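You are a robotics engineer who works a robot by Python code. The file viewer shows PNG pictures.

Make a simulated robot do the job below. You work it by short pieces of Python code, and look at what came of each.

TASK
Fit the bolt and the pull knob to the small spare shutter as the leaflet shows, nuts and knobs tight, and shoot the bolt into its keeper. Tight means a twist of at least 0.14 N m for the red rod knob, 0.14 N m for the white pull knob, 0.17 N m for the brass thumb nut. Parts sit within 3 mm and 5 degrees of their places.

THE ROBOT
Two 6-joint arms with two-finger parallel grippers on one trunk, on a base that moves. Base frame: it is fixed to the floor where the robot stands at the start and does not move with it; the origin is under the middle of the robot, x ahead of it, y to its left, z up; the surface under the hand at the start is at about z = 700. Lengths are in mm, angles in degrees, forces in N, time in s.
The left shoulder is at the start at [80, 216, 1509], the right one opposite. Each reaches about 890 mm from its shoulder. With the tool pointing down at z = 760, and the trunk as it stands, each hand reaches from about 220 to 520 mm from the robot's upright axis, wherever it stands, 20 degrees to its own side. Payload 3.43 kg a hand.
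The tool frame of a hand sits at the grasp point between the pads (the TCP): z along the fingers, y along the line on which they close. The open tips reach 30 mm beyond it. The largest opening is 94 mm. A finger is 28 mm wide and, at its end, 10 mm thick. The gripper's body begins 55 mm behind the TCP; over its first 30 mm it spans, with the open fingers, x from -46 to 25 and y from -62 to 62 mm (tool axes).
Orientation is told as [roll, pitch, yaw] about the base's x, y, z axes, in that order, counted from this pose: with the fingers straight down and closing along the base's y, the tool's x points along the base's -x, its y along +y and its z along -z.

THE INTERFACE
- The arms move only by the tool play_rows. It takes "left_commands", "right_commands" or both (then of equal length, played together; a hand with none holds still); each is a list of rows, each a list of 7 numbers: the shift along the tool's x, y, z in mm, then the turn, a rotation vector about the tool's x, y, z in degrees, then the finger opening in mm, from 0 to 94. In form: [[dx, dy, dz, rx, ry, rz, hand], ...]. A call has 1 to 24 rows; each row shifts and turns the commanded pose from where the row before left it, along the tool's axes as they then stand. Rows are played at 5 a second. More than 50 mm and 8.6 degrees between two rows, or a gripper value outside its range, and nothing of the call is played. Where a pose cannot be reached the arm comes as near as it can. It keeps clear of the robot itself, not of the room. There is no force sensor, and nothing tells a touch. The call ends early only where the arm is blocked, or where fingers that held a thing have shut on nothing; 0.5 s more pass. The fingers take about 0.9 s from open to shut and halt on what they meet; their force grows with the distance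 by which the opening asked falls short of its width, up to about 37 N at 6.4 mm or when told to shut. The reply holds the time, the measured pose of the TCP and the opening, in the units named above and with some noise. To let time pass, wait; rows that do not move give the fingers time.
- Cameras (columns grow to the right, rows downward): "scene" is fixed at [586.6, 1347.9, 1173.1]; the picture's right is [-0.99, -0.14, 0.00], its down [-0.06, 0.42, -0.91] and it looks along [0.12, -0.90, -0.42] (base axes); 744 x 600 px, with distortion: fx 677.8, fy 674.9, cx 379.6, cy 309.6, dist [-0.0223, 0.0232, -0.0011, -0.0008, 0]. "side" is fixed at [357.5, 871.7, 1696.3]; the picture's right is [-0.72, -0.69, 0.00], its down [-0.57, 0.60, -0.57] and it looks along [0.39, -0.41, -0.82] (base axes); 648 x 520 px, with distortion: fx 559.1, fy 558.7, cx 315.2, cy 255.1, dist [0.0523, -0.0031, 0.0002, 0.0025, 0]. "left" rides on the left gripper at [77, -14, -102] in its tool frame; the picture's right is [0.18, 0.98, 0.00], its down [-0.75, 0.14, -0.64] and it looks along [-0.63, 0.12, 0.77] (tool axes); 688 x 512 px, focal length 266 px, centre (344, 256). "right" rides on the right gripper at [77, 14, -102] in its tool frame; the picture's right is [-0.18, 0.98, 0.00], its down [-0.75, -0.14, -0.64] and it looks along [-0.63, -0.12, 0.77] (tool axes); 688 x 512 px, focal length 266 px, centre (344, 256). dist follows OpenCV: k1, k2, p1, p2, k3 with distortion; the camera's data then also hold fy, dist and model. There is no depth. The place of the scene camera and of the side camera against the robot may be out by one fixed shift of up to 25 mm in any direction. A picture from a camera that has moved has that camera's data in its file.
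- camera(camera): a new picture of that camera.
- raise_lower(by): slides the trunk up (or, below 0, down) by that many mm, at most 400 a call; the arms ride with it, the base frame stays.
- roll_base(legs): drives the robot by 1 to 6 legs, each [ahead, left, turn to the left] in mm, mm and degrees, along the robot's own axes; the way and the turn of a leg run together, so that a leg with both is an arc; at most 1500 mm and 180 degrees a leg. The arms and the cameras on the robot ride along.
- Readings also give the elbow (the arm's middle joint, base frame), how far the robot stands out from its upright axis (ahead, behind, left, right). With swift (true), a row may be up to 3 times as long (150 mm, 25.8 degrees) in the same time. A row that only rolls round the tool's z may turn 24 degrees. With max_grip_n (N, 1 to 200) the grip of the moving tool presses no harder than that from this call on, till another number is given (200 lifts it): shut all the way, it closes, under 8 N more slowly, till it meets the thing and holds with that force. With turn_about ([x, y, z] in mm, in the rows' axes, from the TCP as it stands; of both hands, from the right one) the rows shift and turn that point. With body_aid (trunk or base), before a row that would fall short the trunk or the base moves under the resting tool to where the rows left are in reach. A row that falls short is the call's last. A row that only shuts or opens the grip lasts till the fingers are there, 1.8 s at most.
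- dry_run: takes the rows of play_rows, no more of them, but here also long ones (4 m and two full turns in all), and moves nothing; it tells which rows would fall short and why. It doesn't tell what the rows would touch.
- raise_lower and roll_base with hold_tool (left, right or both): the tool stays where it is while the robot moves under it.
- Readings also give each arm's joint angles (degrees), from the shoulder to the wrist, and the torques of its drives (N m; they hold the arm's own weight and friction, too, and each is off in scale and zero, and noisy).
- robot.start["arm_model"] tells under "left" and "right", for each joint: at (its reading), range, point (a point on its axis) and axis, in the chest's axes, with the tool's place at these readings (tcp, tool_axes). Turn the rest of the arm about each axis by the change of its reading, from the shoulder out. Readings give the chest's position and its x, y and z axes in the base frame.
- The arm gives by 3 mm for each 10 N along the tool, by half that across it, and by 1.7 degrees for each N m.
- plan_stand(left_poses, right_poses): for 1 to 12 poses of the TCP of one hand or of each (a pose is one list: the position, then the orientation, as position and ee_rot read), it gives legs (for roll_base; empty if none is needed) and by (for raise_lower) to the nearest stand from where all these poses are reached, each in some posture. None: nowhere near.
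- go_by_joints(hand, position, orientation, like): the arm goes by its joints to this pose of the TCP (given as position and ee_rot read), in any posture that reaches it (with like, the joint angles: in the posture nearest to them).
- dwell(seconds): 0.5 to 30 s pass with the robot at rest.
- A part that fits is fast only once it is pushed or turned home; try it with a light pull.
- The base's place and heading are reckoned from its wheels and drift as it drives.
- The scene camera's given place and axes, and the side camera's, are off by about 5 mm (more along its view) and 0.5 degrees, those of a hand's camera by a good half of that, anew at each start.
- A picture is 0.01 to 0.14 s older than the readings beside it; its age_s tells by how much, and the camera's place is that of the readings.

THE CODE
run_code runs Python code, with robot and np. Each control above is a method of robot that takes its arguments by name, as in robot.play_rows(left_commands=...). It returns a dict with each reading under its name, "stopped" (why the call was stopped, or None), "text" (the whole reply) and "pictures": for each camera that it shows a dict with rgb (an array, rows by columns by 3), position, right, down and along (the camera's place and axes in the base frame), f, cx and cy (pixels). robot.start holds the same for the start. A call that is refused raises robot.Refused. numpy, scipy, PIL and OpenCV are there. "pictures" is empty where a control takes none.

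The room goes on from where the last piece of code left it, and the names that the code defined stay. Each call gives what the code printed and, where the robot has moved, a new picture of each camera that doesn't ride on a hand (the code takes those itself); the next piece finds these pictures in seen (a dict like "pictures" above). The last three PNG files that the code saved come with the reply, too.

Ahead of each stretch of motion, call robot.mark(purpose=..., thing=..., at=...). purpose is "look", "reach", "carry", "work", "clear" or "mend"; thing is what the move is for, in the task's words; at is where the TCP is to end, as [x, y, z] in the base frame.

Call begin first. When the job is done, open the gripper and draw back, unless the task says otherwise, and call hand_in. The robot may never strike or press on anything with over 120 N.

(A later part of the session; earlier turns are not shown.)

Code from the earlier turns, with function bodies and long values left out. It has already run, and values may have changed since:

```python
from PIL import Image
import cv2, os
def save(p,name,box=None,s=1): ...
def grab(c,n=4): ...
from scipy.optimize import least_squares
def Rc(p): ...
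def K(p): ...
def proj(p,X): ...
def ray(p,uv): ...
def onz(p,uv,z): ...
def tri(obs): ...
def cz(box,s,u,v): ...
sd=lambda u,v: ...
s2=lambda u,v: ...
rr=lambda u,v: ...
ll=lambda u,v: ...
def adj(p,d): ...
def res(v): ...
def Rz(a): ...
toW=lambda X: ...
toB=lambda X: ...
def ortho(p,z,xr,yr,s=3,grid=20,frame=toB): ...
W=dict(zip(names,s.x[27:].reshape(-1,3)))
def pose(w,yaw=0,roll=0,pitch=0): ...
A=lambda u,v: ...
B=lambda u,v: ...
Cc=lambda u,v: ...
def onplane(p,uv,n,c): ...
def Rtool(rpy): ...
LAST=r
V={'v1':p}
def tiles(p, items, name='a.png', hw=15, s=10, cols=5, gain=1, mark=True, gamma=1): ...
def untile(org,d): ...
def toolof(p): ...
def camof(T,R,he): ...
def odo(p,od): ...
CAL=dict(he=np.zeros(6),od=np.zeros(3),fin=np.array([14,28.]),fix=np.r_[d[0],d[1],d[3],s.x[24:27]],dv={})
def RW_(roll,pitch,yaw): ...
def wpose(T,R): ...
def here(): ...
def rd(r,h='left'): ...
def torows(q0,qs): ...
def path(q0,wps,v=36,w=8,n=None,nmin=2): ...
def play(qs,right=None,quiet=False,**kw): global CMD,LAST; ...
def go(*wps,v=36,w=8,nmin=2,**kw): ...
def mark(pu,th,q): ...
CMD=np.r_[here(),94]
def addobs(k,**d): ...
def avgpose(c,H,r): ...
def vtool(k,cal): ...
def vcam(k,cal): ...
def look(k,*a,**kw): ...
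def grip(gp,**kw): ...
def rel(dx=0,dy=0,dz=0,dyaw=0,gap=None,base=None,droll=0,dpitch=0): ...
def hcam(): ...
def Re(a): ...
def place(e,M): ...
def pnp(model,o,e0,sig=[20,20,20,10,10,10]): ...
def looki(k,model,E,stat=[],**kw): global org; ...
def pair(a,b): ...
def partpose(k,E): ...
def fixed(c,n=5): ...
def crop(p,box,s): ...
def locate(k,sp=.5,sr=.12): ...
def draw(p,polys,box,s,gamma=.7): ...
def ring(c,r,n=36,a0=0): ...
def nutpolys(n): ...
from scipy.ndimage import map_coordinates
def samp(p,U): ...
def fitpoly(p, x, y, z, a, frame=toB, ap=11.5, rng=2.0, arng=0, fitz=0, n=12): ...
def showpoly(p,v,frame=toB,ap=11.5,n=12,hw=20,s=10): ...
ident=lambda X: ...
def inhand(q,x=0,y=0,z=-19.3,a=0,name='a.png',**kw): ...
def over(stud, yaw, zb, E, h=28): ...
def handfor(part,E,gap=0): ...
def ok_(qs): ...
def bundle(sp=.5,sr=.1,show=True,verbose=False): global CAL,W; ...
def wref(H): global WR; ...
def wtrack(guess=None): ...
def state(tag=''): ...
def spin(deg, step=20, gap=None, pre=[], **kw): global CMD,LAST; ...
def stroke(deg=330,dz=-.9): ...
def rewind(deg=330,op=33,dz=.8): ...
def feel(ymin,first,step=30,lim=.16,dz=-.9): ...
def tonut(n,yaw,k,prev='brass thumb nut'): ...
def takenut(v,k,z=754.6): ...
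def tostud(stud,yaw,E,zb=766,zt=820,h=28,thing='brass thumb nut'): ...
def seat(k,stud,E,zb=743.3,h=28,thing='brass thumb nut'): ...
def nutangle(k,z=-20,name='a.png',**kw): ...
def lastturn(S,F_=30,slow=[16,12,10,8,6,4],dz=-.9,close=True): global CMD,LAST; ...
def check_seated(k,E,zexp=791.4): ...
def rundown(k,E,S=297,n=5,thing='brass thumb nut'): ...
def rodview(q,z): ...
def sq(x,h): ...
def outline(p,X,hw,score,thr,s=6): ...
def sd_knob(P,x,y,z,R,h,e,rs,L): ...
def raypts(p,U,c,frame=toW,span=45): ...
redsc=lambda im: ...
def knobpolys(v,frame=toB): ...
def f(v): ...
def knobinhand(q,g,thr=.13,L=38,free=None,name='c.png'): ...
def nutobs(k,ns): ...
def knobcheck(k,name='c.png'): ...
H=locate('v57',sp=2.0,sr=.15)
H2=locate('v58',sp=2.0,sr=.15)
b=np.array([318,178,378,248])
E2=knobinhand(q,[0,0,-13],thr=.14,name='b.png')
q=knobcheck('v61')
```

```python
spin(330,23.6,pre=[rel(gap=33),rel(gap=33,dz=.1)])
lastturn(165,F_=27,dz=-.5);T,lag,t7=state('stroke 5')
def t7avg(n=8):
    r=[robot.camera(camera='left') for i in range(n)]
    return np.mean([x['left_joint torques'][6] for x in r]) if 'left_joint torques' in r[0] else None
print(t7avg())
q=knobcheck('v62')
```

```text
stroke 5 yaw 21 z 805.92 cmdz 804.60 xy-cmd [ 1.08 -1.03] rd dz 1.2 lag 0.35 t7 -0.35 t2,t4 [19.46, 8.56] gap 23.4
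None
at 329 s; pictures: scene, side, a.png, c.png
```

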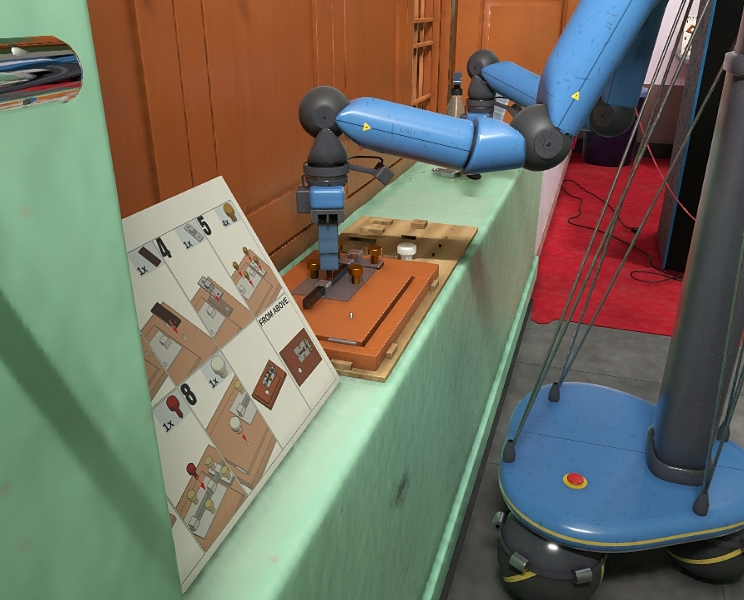

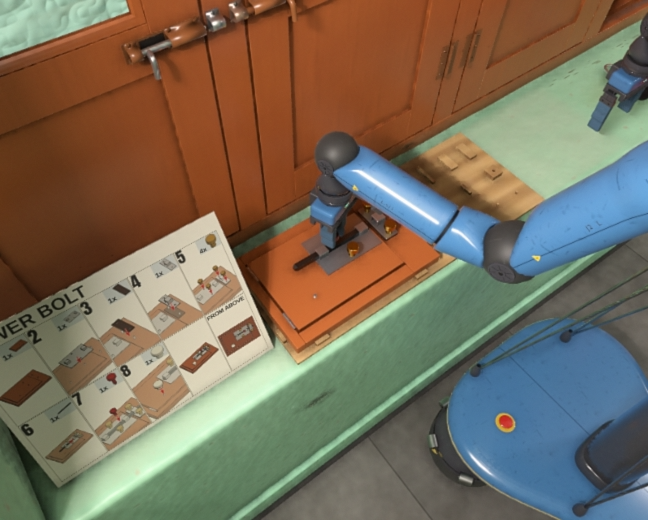

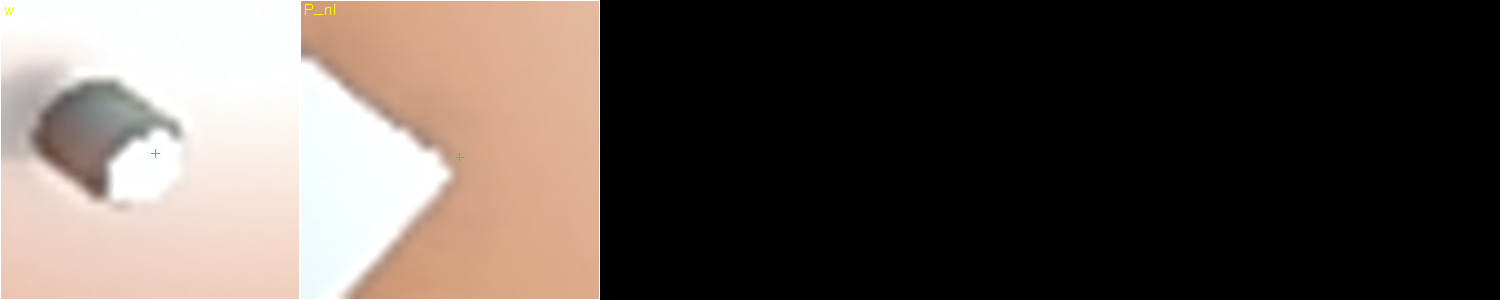

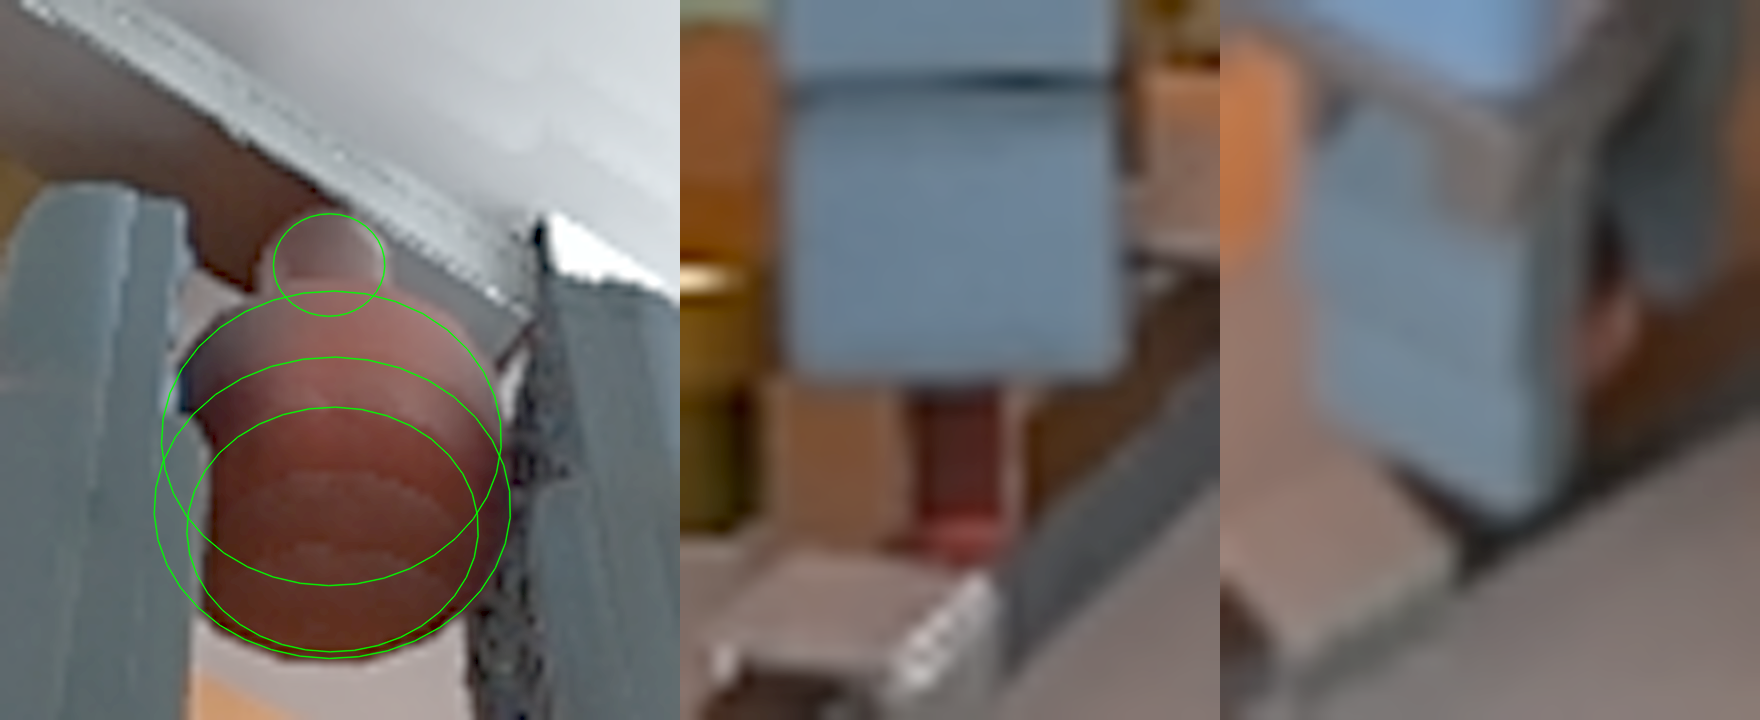

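```python
ims=[];ks=[];cw=toB(np.array([662.9,260.5,726]))
for k in V:
    try: p=vcam(k,CAL)
    except Exception as e: continue
    u=proj(p,cw);d=(cw-p['position'])@p['along']
    if d>0 and d<330 and 35<u[0]<653 and 35<u[1]<290:
        h=int(34*266/d);b=[int(u[0])-h,int(u[1])-h,int(u[0])+h,int(u[1])+h]
        im=np.array(Image.fromarray(p['rgb']).crop(b).resize((260,260),Image.BICUBIC));cv2.putText(im,k+(' L' if k in CAL['dv'] else ''),(2,14),0,.5,(255,255,0),1);cv2.drawMarker(im,(130,130),(0,255,0),0,7)
        ims.append(im);ks.append(k)
print(ks)
while len(ims)%7: ims.append(ims[0]*0)
save(np.vstack([np.hstack(ims[i:i+7]) for i in range(0,len(ims),7)]),'a.png')
```

```text
['v1', 'v2', 'v3', 'v4', 'v5', 'v11', 'v12', 'v17', 'v18', 'v19', 'v20', 'v21', 'v23', 'v25', 'v31', 'v34', 'v35', 'v36', 'v37', 'v38o', 'v39', 'v43', 'v44', 'v45o', 'v45', 'v56']
at 329 s; pictures: a.png
```

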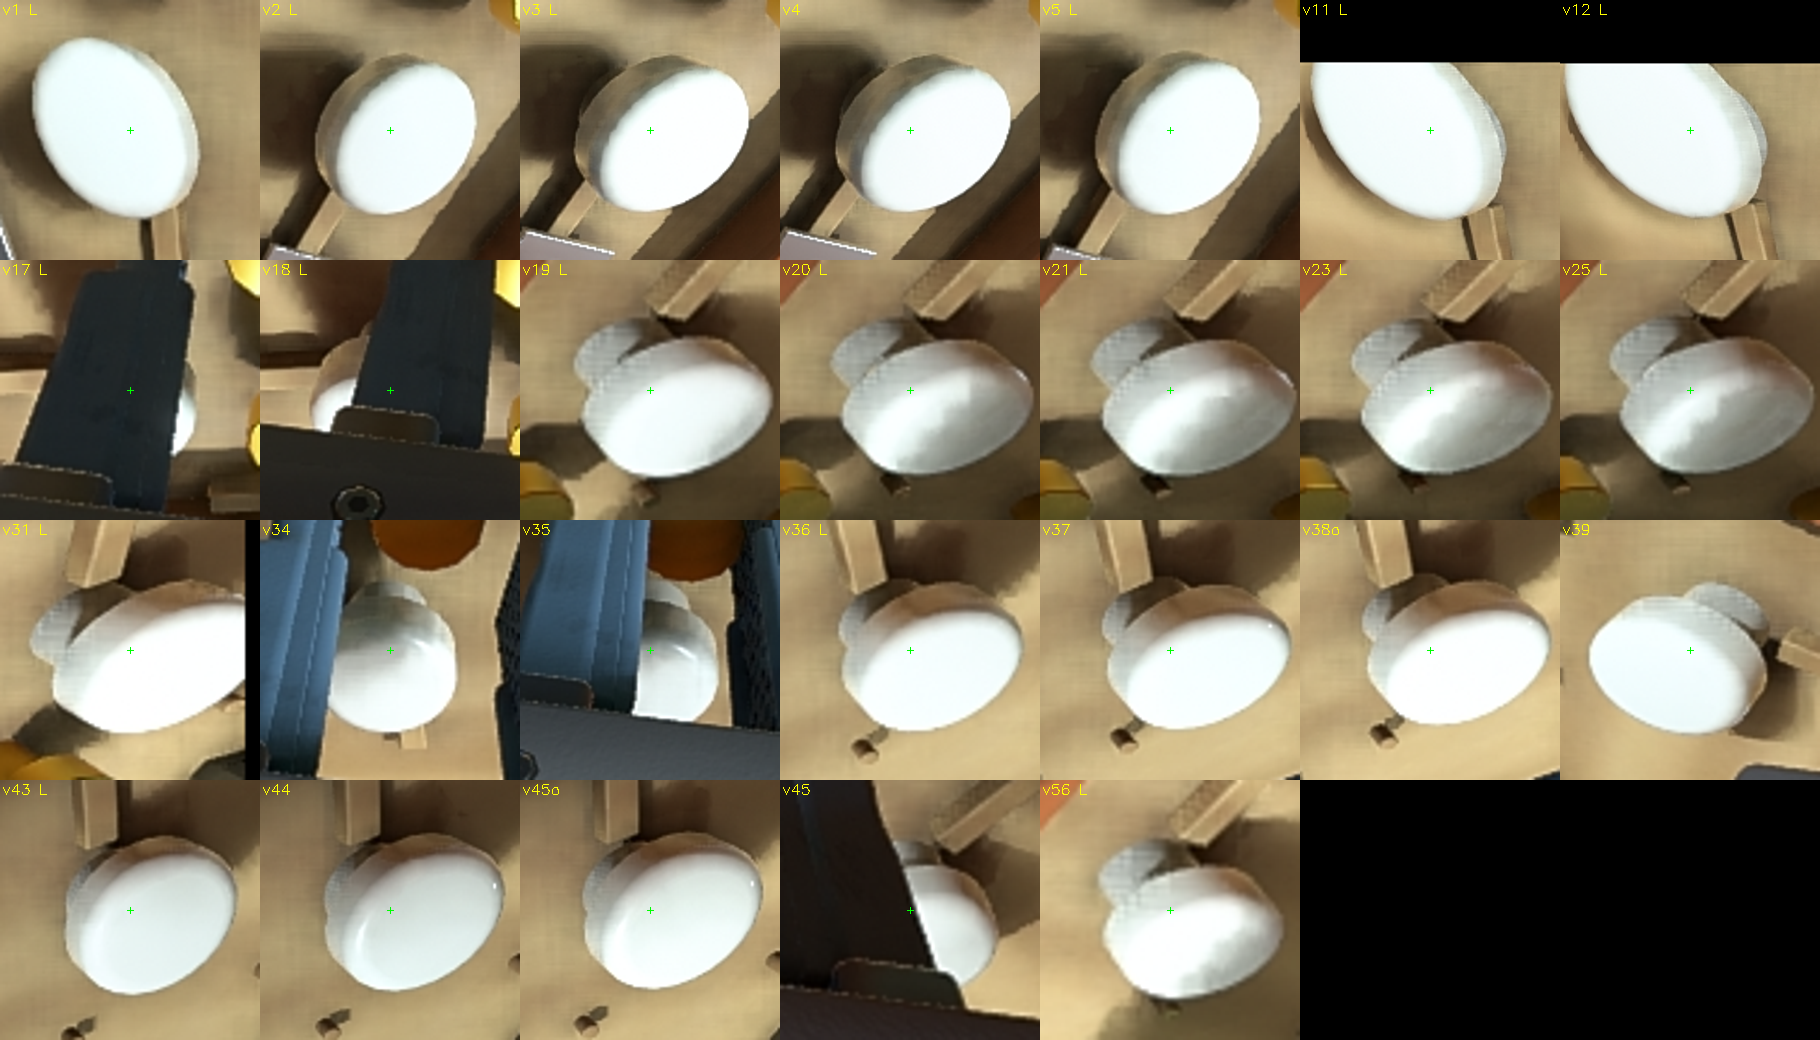

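```python
whsc=lambda im:(im[...,2]+.5*im[...,1]-1.2*im[...,0])/(im[...,0]+60)
cW=np.array([662.9,260.5,728]);vk=['v1','v3','v11','v20','v36','v39','v43','v56'];WP={};WO={}
for k in vk:
    p=vcam(k,CAL);d=(toB(cW)-p['position'])@p['along']
    U,b=outline(p,toB(cW),int(36*266/d),whsc,.1);U=U[::2];WO[k]=(U,b);WP[k]=raypts(p,U,cW,span=32)
def f(v):
    r=np.concatenate([sd_knob(WP[k],*v).min(1) for k in WP]);return r
s=least_squares(f,[662.9,260.5,740,18,16,3,11,32],loss='cauchy',f_scale=.4,bounds=([600,200,730,12,8,.5,6,22],[800,300,770,24,24,7,16,45]));WK=s.x;print(WK)
ims=[]
for k in vk:
    p=vcam(k,CAL);U,b=WO[k];sc=450/max(b[2]-b[0],b[3]-b[1]);im=draw(p,knobpolys(WK),np.array(b),sc,1)
    for u in U: cv2.circle(im,tuple(np.round((u-b[:2]+.5)*sc-.5).astype(int)),1,(0,0,255),-1)
    o=np.zeros((450,450,3),np.uint8);o[:min(450,im.shape[0]),:min(450,im.shape[1])]=im[:450,:450];ims.append(o)
save(np.vstack([np.hstack(ims[:4]),np.hstack(ims[4:])]),'a.png')
```

```text
[662.89 259.52 738.1   17.35  12.31   0.5   10.39  29.93]
at 329 s; pictures: a.png
```

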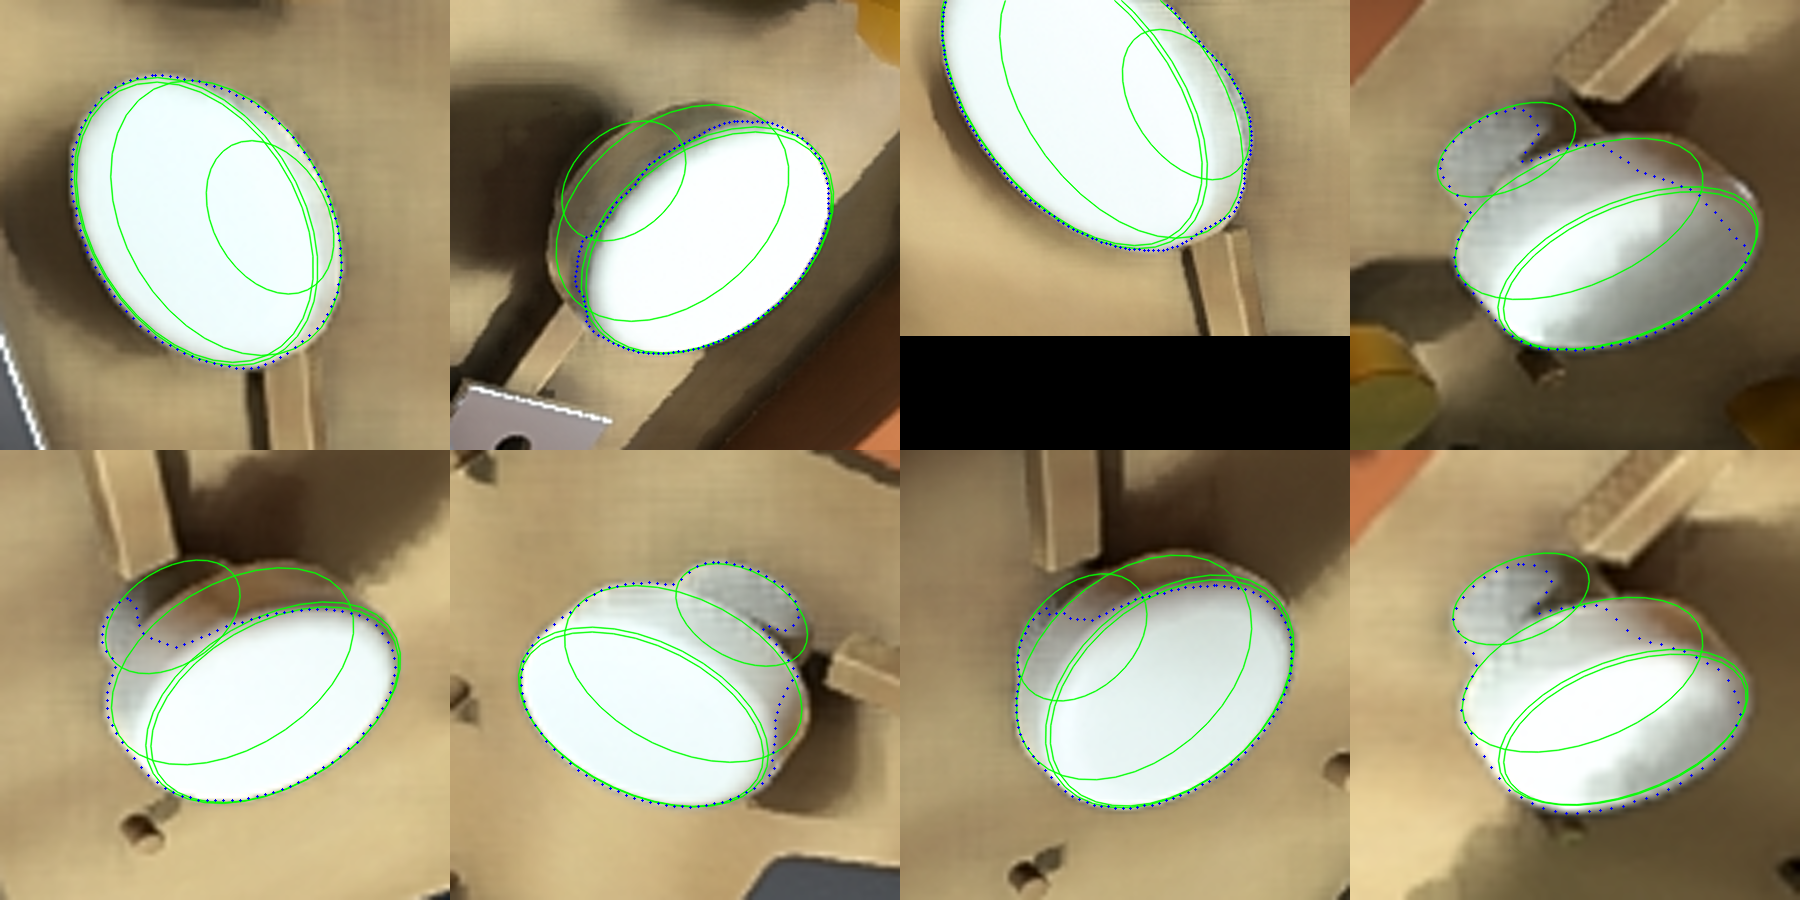

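```python
mark('clear','red rod knob',rel(dz=26))
grip(33,quiet=True)
t=np.array([662.5,259.5,753.0,0,0,100,48.]);mark('reach','white pull knob',t)
qs=ok_(path(CMD,[rel(dz=17),rel(dz=28,dy=-13,dx=-3.5,dyaw=5,gap=36),rel(dx=12,dy=45,dz=62,dyaw=-12,base=t),rel(dz=28,base=t),t],v=28))
print(np.round(qs,1));play(qs)
q=look('v63',['fr_nr','peg','tray_nr'])
def whiteinhand(q,g,thr=.1,name='c.png',fit=True):
    p=hcam();p['rgb']=q['rgb'];c=np.array(g,float)+[0,0,-10]
    U,b=outline(p,c,58,whsc,thr);P=raypts(p,U,c,ident)
    mk=lambda v:np.r_[v[:3],WK[3:]]
    v=np.array(g,float)
    if fit: v=least_squares(lambda v:np.r_[sd_knob(P,*mk(v)).min(1),[(v[2]-g[2])*.5]*5],g,loss='cauchy',f_scale=.3).x
    print('white in hand',v)
    im=draw(p,knobpolys(mk(v),ident),np.array(b),7,.8)
    save(np.hstack([im,draw(p,[],np.array(b),7,.8)]),name);return v
Ew=whiteinhand(q,[0,0,-15.4])
```

```text
[[726.2 491.8 817.4   0.    0.   21.   33. ]
 [722.4 477.5 832.6   0.    0.   26.5  36.2]
 [716.7 457.  832.3   0.    0.   34.2  38.6]
 [710.9 436.  831.5   0.    0.   42.1  40.9]
 [705.  414.6 830.2   0.    0.   50.2  42.9]
 [699.  393.1 828.4   0.    0.   58.1  44.6]
 [692.9 371.4 826.    0.    0.   66.   46. ]
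 [686.9 349.8 823.1   0.    0.   73.5  47. ]
 [681.  328.4 819.6   0.    0.   80.6  47.7]
 [675.2 307.2 815.6   0.    0.   87.2  48. ]
 [668.5 282.1 805.9   0.    0.   94.2  48. ]
 [662.9 261.2 787.3   0.    0.   99.6  48. ]
 [662.5 259.5 766.3   0.    0.  100.   48. ]
 [662.5 259.5 753.    0.    0.  100.   48. ]]
cmd [662.5 259.5 753.    0.    0.  100.   48. ] 
  err [ 0.42 -1.39  0.51 -0.08 -0.39  0.01] rd-cam [ 0.74  1.83 -0.61  0.08  0.09 -0.01] gap 46.2 
  q [-10.3, 2.6, 0.0, 95.8, -0.3, -98.5, 110.3] tq [-0.56, 12.48, 0.37, 8.78, 0.06, 0.07, -0.08] chest 1308.9
white in hand [  0.86  -0.2  -15.39]
at 333 s; pictures: scene, side, b.png, a.png, c.png
```

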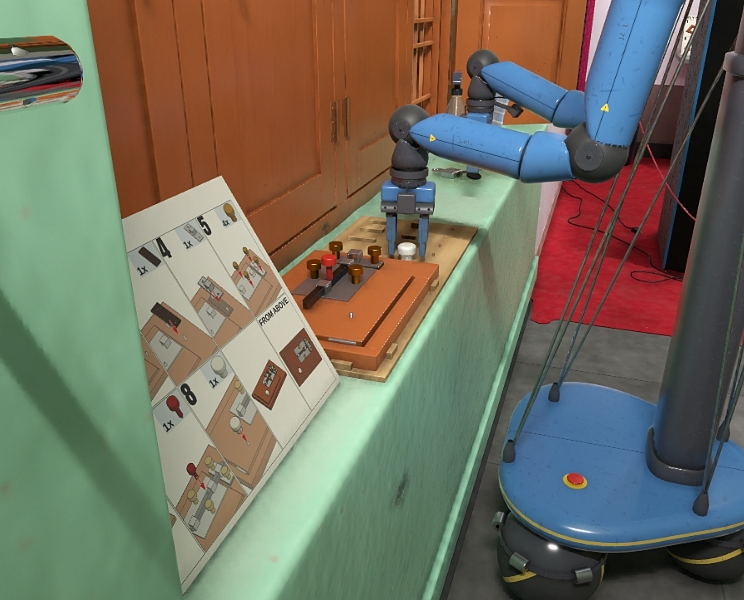

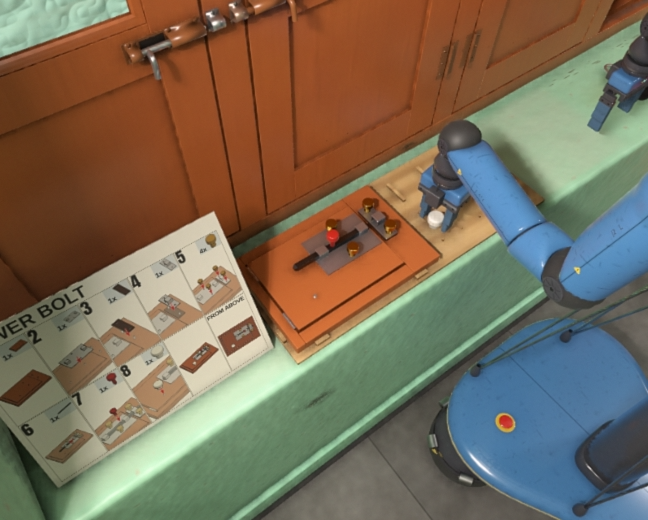

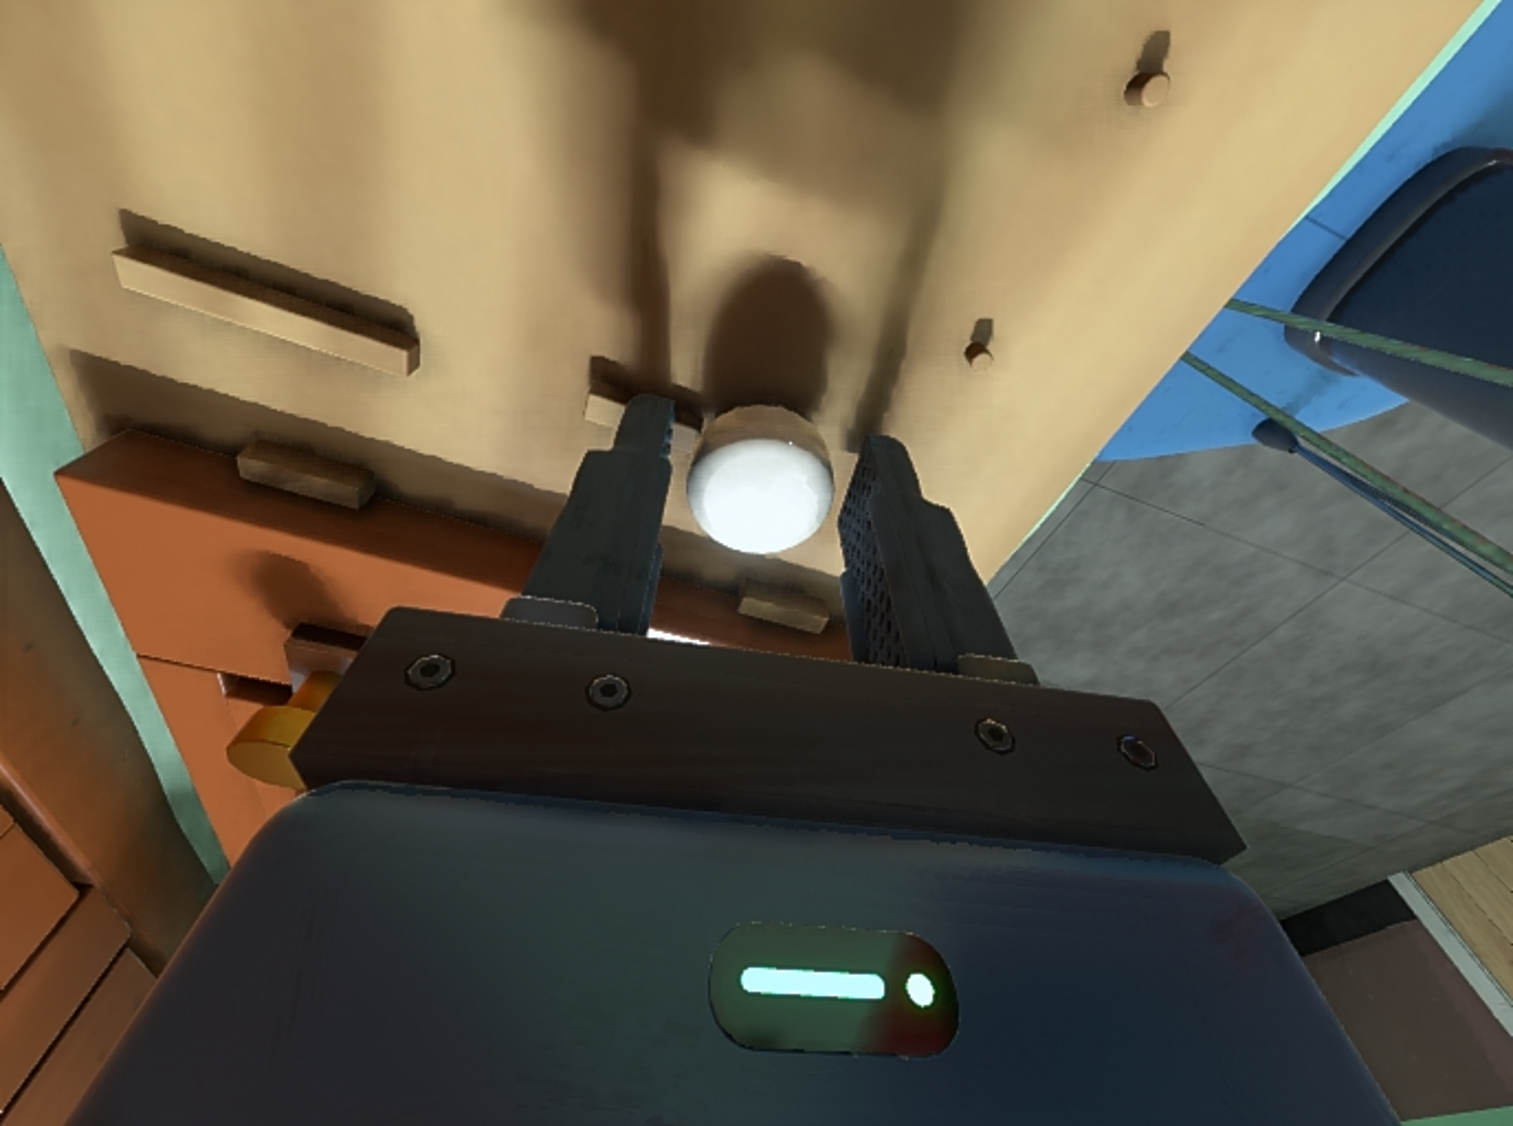

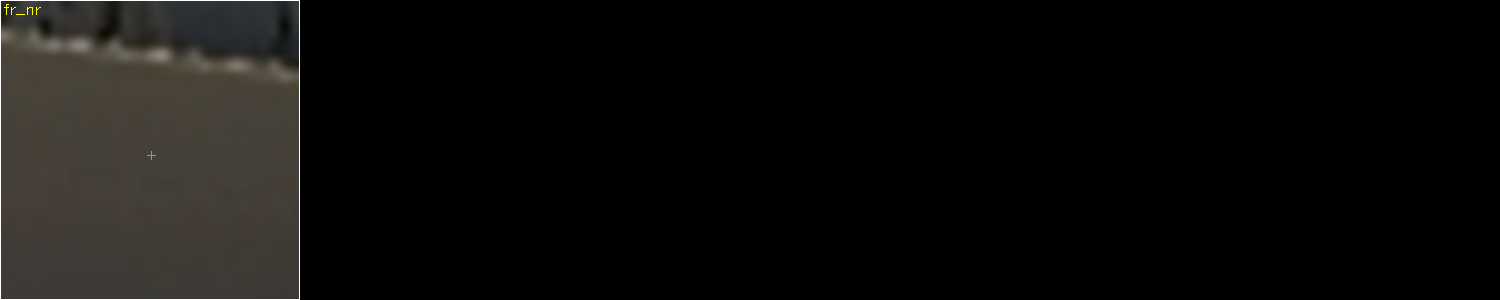

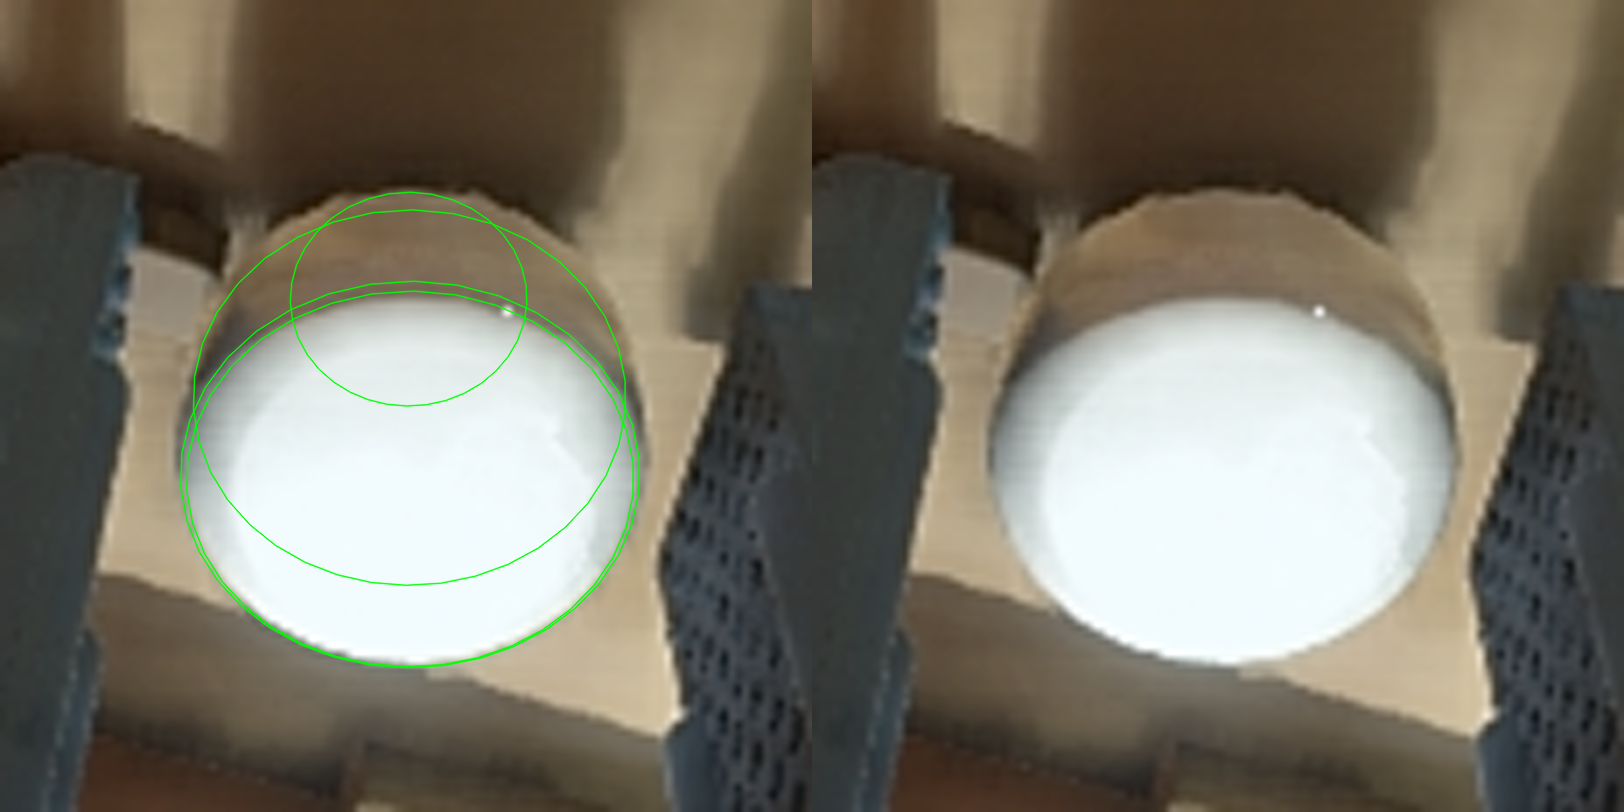

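```python
def sd_w(P,x,y,z,R,h,e1,e2,rs,L):
    r=np.hypot(P[...,0]-x,P[...,1]-y);d=z-P[...,2]
    def box(r,d,R,d0,d1,e):
        a=r-(R-e);b=np.abs(d-(d0+d1)/2)-((d1-d0)/2-e)
        return np.hypot(np.maximum(a,0),np.maximum(b,0))+np.minimum(np.maximum(a,b),0)-e
    return np.minimum(box(r,d,R,0,h,np.where(d<h/2,e1,e2)),box(r,d,rs,2,L,.1))
def wsurf(v):
    x,y,z,R,h,e1,e2,rs,L=v;pr=[(e1-e1*np.cos(a),R-e1+e1*np.sin(a)) for a in np.linspace(0,np.pi/2,5)]+[(h-e2+e2*np.sin(a),R-e2+e2*np.cos(a)) for a in np.linspace(0,np.pi/2,5)]
    return np.vstack([ring([x,y,z-d],r,60) for d,r in pr]),np.vstack([ring([x,y,z-d],rs,60) for d in (5,L)])
def sil(p,v,frame=toB,n=60):
    Us=[proj(p,frame(X)) for X in wsurf(v)];o=np.floor(np.vstack(Us).min(0))-3;s=10
    sz=((np.vstack(Us).max(0)-o+3)*s).astype(int);m=np.zeros(sz[::-1],np.uint8)
    for U in Us: cv2.fillConvexPoly(m,cv2.convexHull(np.round((U-o)*s).astype(np.int32)),1)
    c=max(cv2.findContours(m,cv2.RETR_EXTERNAL,cv2.CHAIN_APPROX_NONE)[0],key=len)[:,0,:].astype(float)
    i=np.linspace(0,len(c),n,endpoint=False).astype(int);t=c[(i+15)%len(c)]-c[i-15];t/=np.linalg.norm(t,axis=1)[:,None]
    return c[i]/s+o,np.c_[t[:,1],-t[:,0]]
def snap(p,U,N,w=2.5):
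    T=np.arange(-w,w+.01,.1);img=[np.sqrt(p['rgb'][...,i].astype(np.float32)) for i in range(3)];Tg=np.c_[-N[:,1],N[:,0]]
    def sm(d):
        o=0
        for k in(-1,0,1):
            X=U[:,None]+N[:,None]*(T+d)[None,:,None]+Tg[:,None]*k;o=o+np.stack([map_coordinates(c,[X[...,1],X[...,0]],order=1,mode='nearest') for c in img],-1)
        return o/3
    g=np.linalg.norm(sm(.7)-sm(-.7),axis=-1);i=g.argmax(1);X=U+N*T[i][:,None]
    k=(i>0)&(i<len(T)-1)&(g.max(1)>.6)&(X[:,1]>2)&(X[:,0]>2)&(X[:,0]<685);return X[k]
vk=['v1','v2','v3','v11','v19','v20','v31','v36','v39','v43','v56','v63'];PV={k:vcam(k,CAL) for k in vk}
v=np.r_[662.9,259.5,739,18,16,3.5,2,10.5,31,np.zeros(3*len(vk))]
def vv(v,i): w=v[:9].copy();w[:3]+=v[9+3*i:12+3*i];return w
for it,wd in enumerate([3,2.2,1.6]):
    UU={k:snap(PV[k],*sil(PV[k],vv(v,i)),wd) for i,k in enumerate(vk)};PP={k:raypts(PV[k],UU[k],cW,span=30) for k in vk}
    v=least_squares(lambda v:np.r_[np.concatenate([sd_w(PP[k],*vv(v,i)).min(1) for i,k in enumerate(vk)]),v[9:]*.6,(v[2]-v[8]-708)*1.],v,loss='soft_l1',f_scale=.25,max_nfev=25).x
    print(v[:9],v[-3:])
WK2=v[:9].copy();H=wpose(*vtool('v63',CAL));Ew=Re(H[3:]).T@(vv(v,len(vk)-1)[:3]-H[:3]);print('in hand',Ew)
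ims=[]
for i,k in enumerate(vk):
    p=PV[k];S_,_=sil(p,vv(v,i));c=S_.mean(0).astype(int);h=int(np.ptp(S_,axis=0).max()*.6);b=[c[0]-h,c[1]-h,c[0]+h,c[1]+h];sc=400/(2*h)
    im=np.array(Image.fromarray(p['rgb']).crop(b).resize((400,400),Image.BICUBIC))
    for u in S_: cv2.circle(im,tuple(np.round((u-b[:2]+.5)*sc-.5).astype(int)),1,(255,0,0),-1)
    ims.append(im)
save(np.vstack([np.hstack(ims[i:i+4]) for i in (0,4,8)]),'a.png')
```

```text
[663.22 259.32 740.63  17.93  14.82   5.94  -1.39  10.92  32.55] [-0.1   0.39 -0.37]
[ 663.2   259.14  740.64   18.     14.89    6.16 -852.44   11.09   32.51] [0.26 0.17 0.23]
Traceback (most recent call last):
  File "code96", line 30, in <module>
    UU={k:snap(PV[k],*sil(PV[k],vv(v,i)),wd) for i,k in enumerate(vk)};PP={k:raypts(PV[k],UU[k],cW,span=30) for k in vk}
                      ~~~^^^^^^^^^^^^^^^
  File "code96", line 12, in sil
    sz=((np.vstack(Us).max(0)-o+3)*s).astype(int);m=np.zeros(sz[::-1],np.uint8)
                                                    ~~~~~~~~^^^^^^^^^^^^^^^^^^^
numpy._core._exceptions._ArrayMemoryError: Unable to allocate 2.05 TiB for an array with shape (1240179, 1814042) and data type uint8
at 333 s; pictures: none, as the robot has not moved
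```

```python
v=np.r_[663.2,259.3,740.3,18,15,5,.5,11,32.3,np.zeros(3*len(vk))]
for it,wd in enumerate([2.2,1.6]):
    UU={k:snap(PV[k],*sil(PV[k],vv(v,i)),wd) for i,k in enumerate(vk)};PP={k:raypts(PV[k],UU[k],cW,span=30) for k in vk}
    v=least_squares(lambda v:np.r_[np.concatenate([sd_w(PP[k],*vv(v,i)).min(1) for i,k in enumerate(vk)]),v[9:]*.6,(v[2]-v[8]-708)*1.,(v[6]-.5)*50,(v[8]-32)*5],v,loss='soft_l1',f_scale=.25,max_nfev=25).x
    print(v[:9],v[-3:])
WK2=v[:9].copy();H=wpose(*vtool('v63',CAL));Ew=Re(H[3:]).T@(vv(v,len(vk)-1)[:3]-H[:3]);print('in hand',Ew)
ims=[]
for i,k in enumerate(vk):
    p=PV[k];S_,_=sil(p,vv(v,i));c=S_.mean(0).astype(int);h=int(np.ptp(S_,axis=0).max()*.6);b=[c[0]-h,c[1]-h,c[0]+h,c[1]+h];sc=400/(2*h)
    im=np.array(Image.fromarray(p['rgb']).crop(b).resize((400,400),Image.BICUBIC))
    for u in S_: cv2.circle(im,tuple(np.round((u-b[:2]+.5)*sc-.5).astype(int)),1,(255,0,0),-1)
    ims.append(im)
save(np.vstack([np.hstack(ims[i:i+4]) for i in (0,4,8)]),'a.png')
```

```text
[663.14 259.09 740.07  17.94  14.8    5.26   0.5   11.17  32.01] [-0.01  0.65 -0.31]
[663.18 259.1  740.07  17.95  14.78   5.33   0.5   11.2   32.01] [0.09 0.41 0.  ]
in hand [  0.23  -0.29 -13.07]
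at 333 s; pictures: a.png
```

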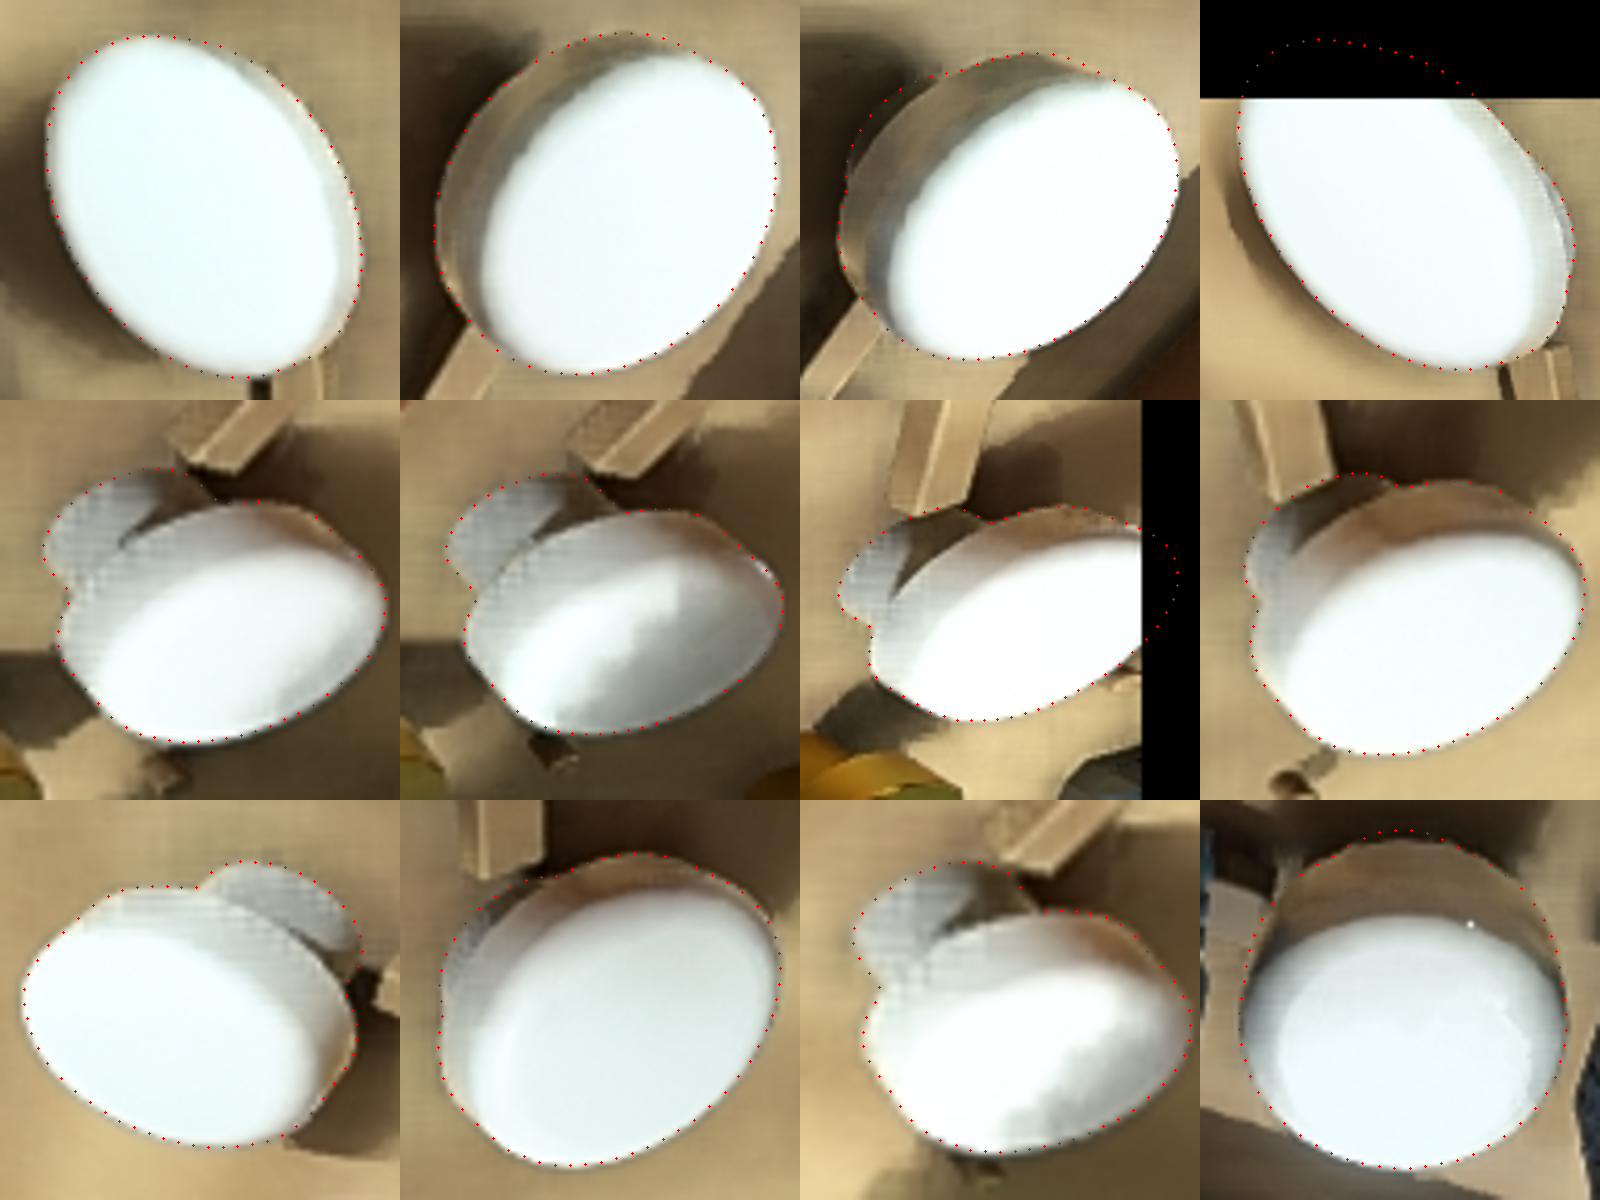

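```python
grip(0,max_grip_n=17)
assert 33<LAST['left_finger_gap']<38
def winhand(q,g,name='c.png',zs=.6):
    p=hcam();p['rgb']=q['rgb'];v=np.array(g,float);mk=lambda v:np.r_[v,WK2[3:7],6,20]
    for wd in(2.5,1.6):
        U=snap(p,*sil(p,mk(v),ident,90),wd)
        if LAST['left_finger_gap']<40: U=U[np.abs(U[:,0]-proj(p,v)[0])<24]
        P=raypts(p,U,v-[0,0,8],ident,30)
        v=least_squares(lambda w:np.r_[sd_w(P,*mk(w)).min(1),(w[2]-g[2])*zs],v,loss='soft_l1',f_scale=.25).x
    b=np.array([290,165,400,270]);im=draw(p,[],b,7,.7)
    for u in sil(p,mk(v),ident)[0]: cv2.circle(im,tuple(np.round((u-b[:2]+.5)*7-.5).astype(int)),1,(255,0,0),-1)
    if name: save(im,name)
    print('white in hand',v);return v
Ew=winhand(look('v64',full=False),[.2,0,-13.1])
S=toW(W['w']);t=np.array([S[0]-.3,S[1],801,0,0,200,0.]);mark('carry','white pull knob',rel(dz=-15,base=t))
qs=ok_(path(CMD,[rel(dz=24),rel(dz=62,dy=22,dx=-1,dyaw=10),np.array([657,400,823,0,0,146,0.]),rel(dy=-24,dz=18,dyaw=-7,base=t),t],v=28))
print(np.round(qs,1));play(qs)
q=look('v65',['P_nl','lf_nl','fr_nl','lf_nr'])
Ew=winhand(q,Ew)
```

```text
cmd [662.5 259.5 753.    0.    0.  100.    0. ] 
  err [ 0.52 -0.93  0.86 -0.04 -0.42  0.05] rd-cam [ 0.75  1.89 -0.76 -0.16  0.02 -0.05] gap 34.6 
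  q [-10.2, 2.7, 0.0, 95.8, -0.4, -98.6, 110.3] tq [-1.21, 13.61, 0.42, 7.93, 0.11, 0.02, 0.02] chest 1308.9
white in hand [  0.09  -0.05 -12.47]
[[662.5 259.5 766.2   0.    0.  100.    0. ]
 [662.3 263.2 792.4   0.    0.  101.8   0. ]
 [661.5 280.8 814.8   0.    0.  109.7   0. ]
 [660.6 301.7 818.3   0.    0.  117.2   0. ]
 [659.4 327.9 820.7   0.    0.  125.2   0. ]
 [658.3 356.9 822.2   0.    0.  133.6   0. ]
 [657.3 386.3 822.9   0.    0.  142.    0. ]
 [656.7 414.2 823.    0.    0.  150.2   0. ]
 [656.2 442.9 822.8   0.    0.  158.5   0. ]
 [655.8 472.2 822.4   0.    0.  166.9   0. ]
 [655.4 501.4 821.8   0.    0.  175.2   0. ]
 [655.2 529.5 820.8   0.    0.  183.2   0. ]
 [655.  556.  819.5   0.    0.  190.8   0. ]
 [655.  577.6 810.8   0.    0.  197.1   0. ]
 [655.  587.5 801.    0.    0.  200.    0. ]]
cmd [655.04 587.52 801.     0.     0.   200.     0.  ] 
  err [2.22 0.59 0.16 0.01 0.25 0.18] rd-cam [-1.09  0.29  1.74 -0.11 -0.05  0.12] gap 34.6 
  q [36.2, 14.9, 0.0, 88.9, 0.0, -103.5, 164.1] tq [-0.92, 18.06, 0.44, 8.8, -0.05, 0.04, -0.08] chest 1308.9
white in hand [  0.05  -0.04 -12.43]
at 337 s; pictures: scene, side, b.png, a.png, c.png
```

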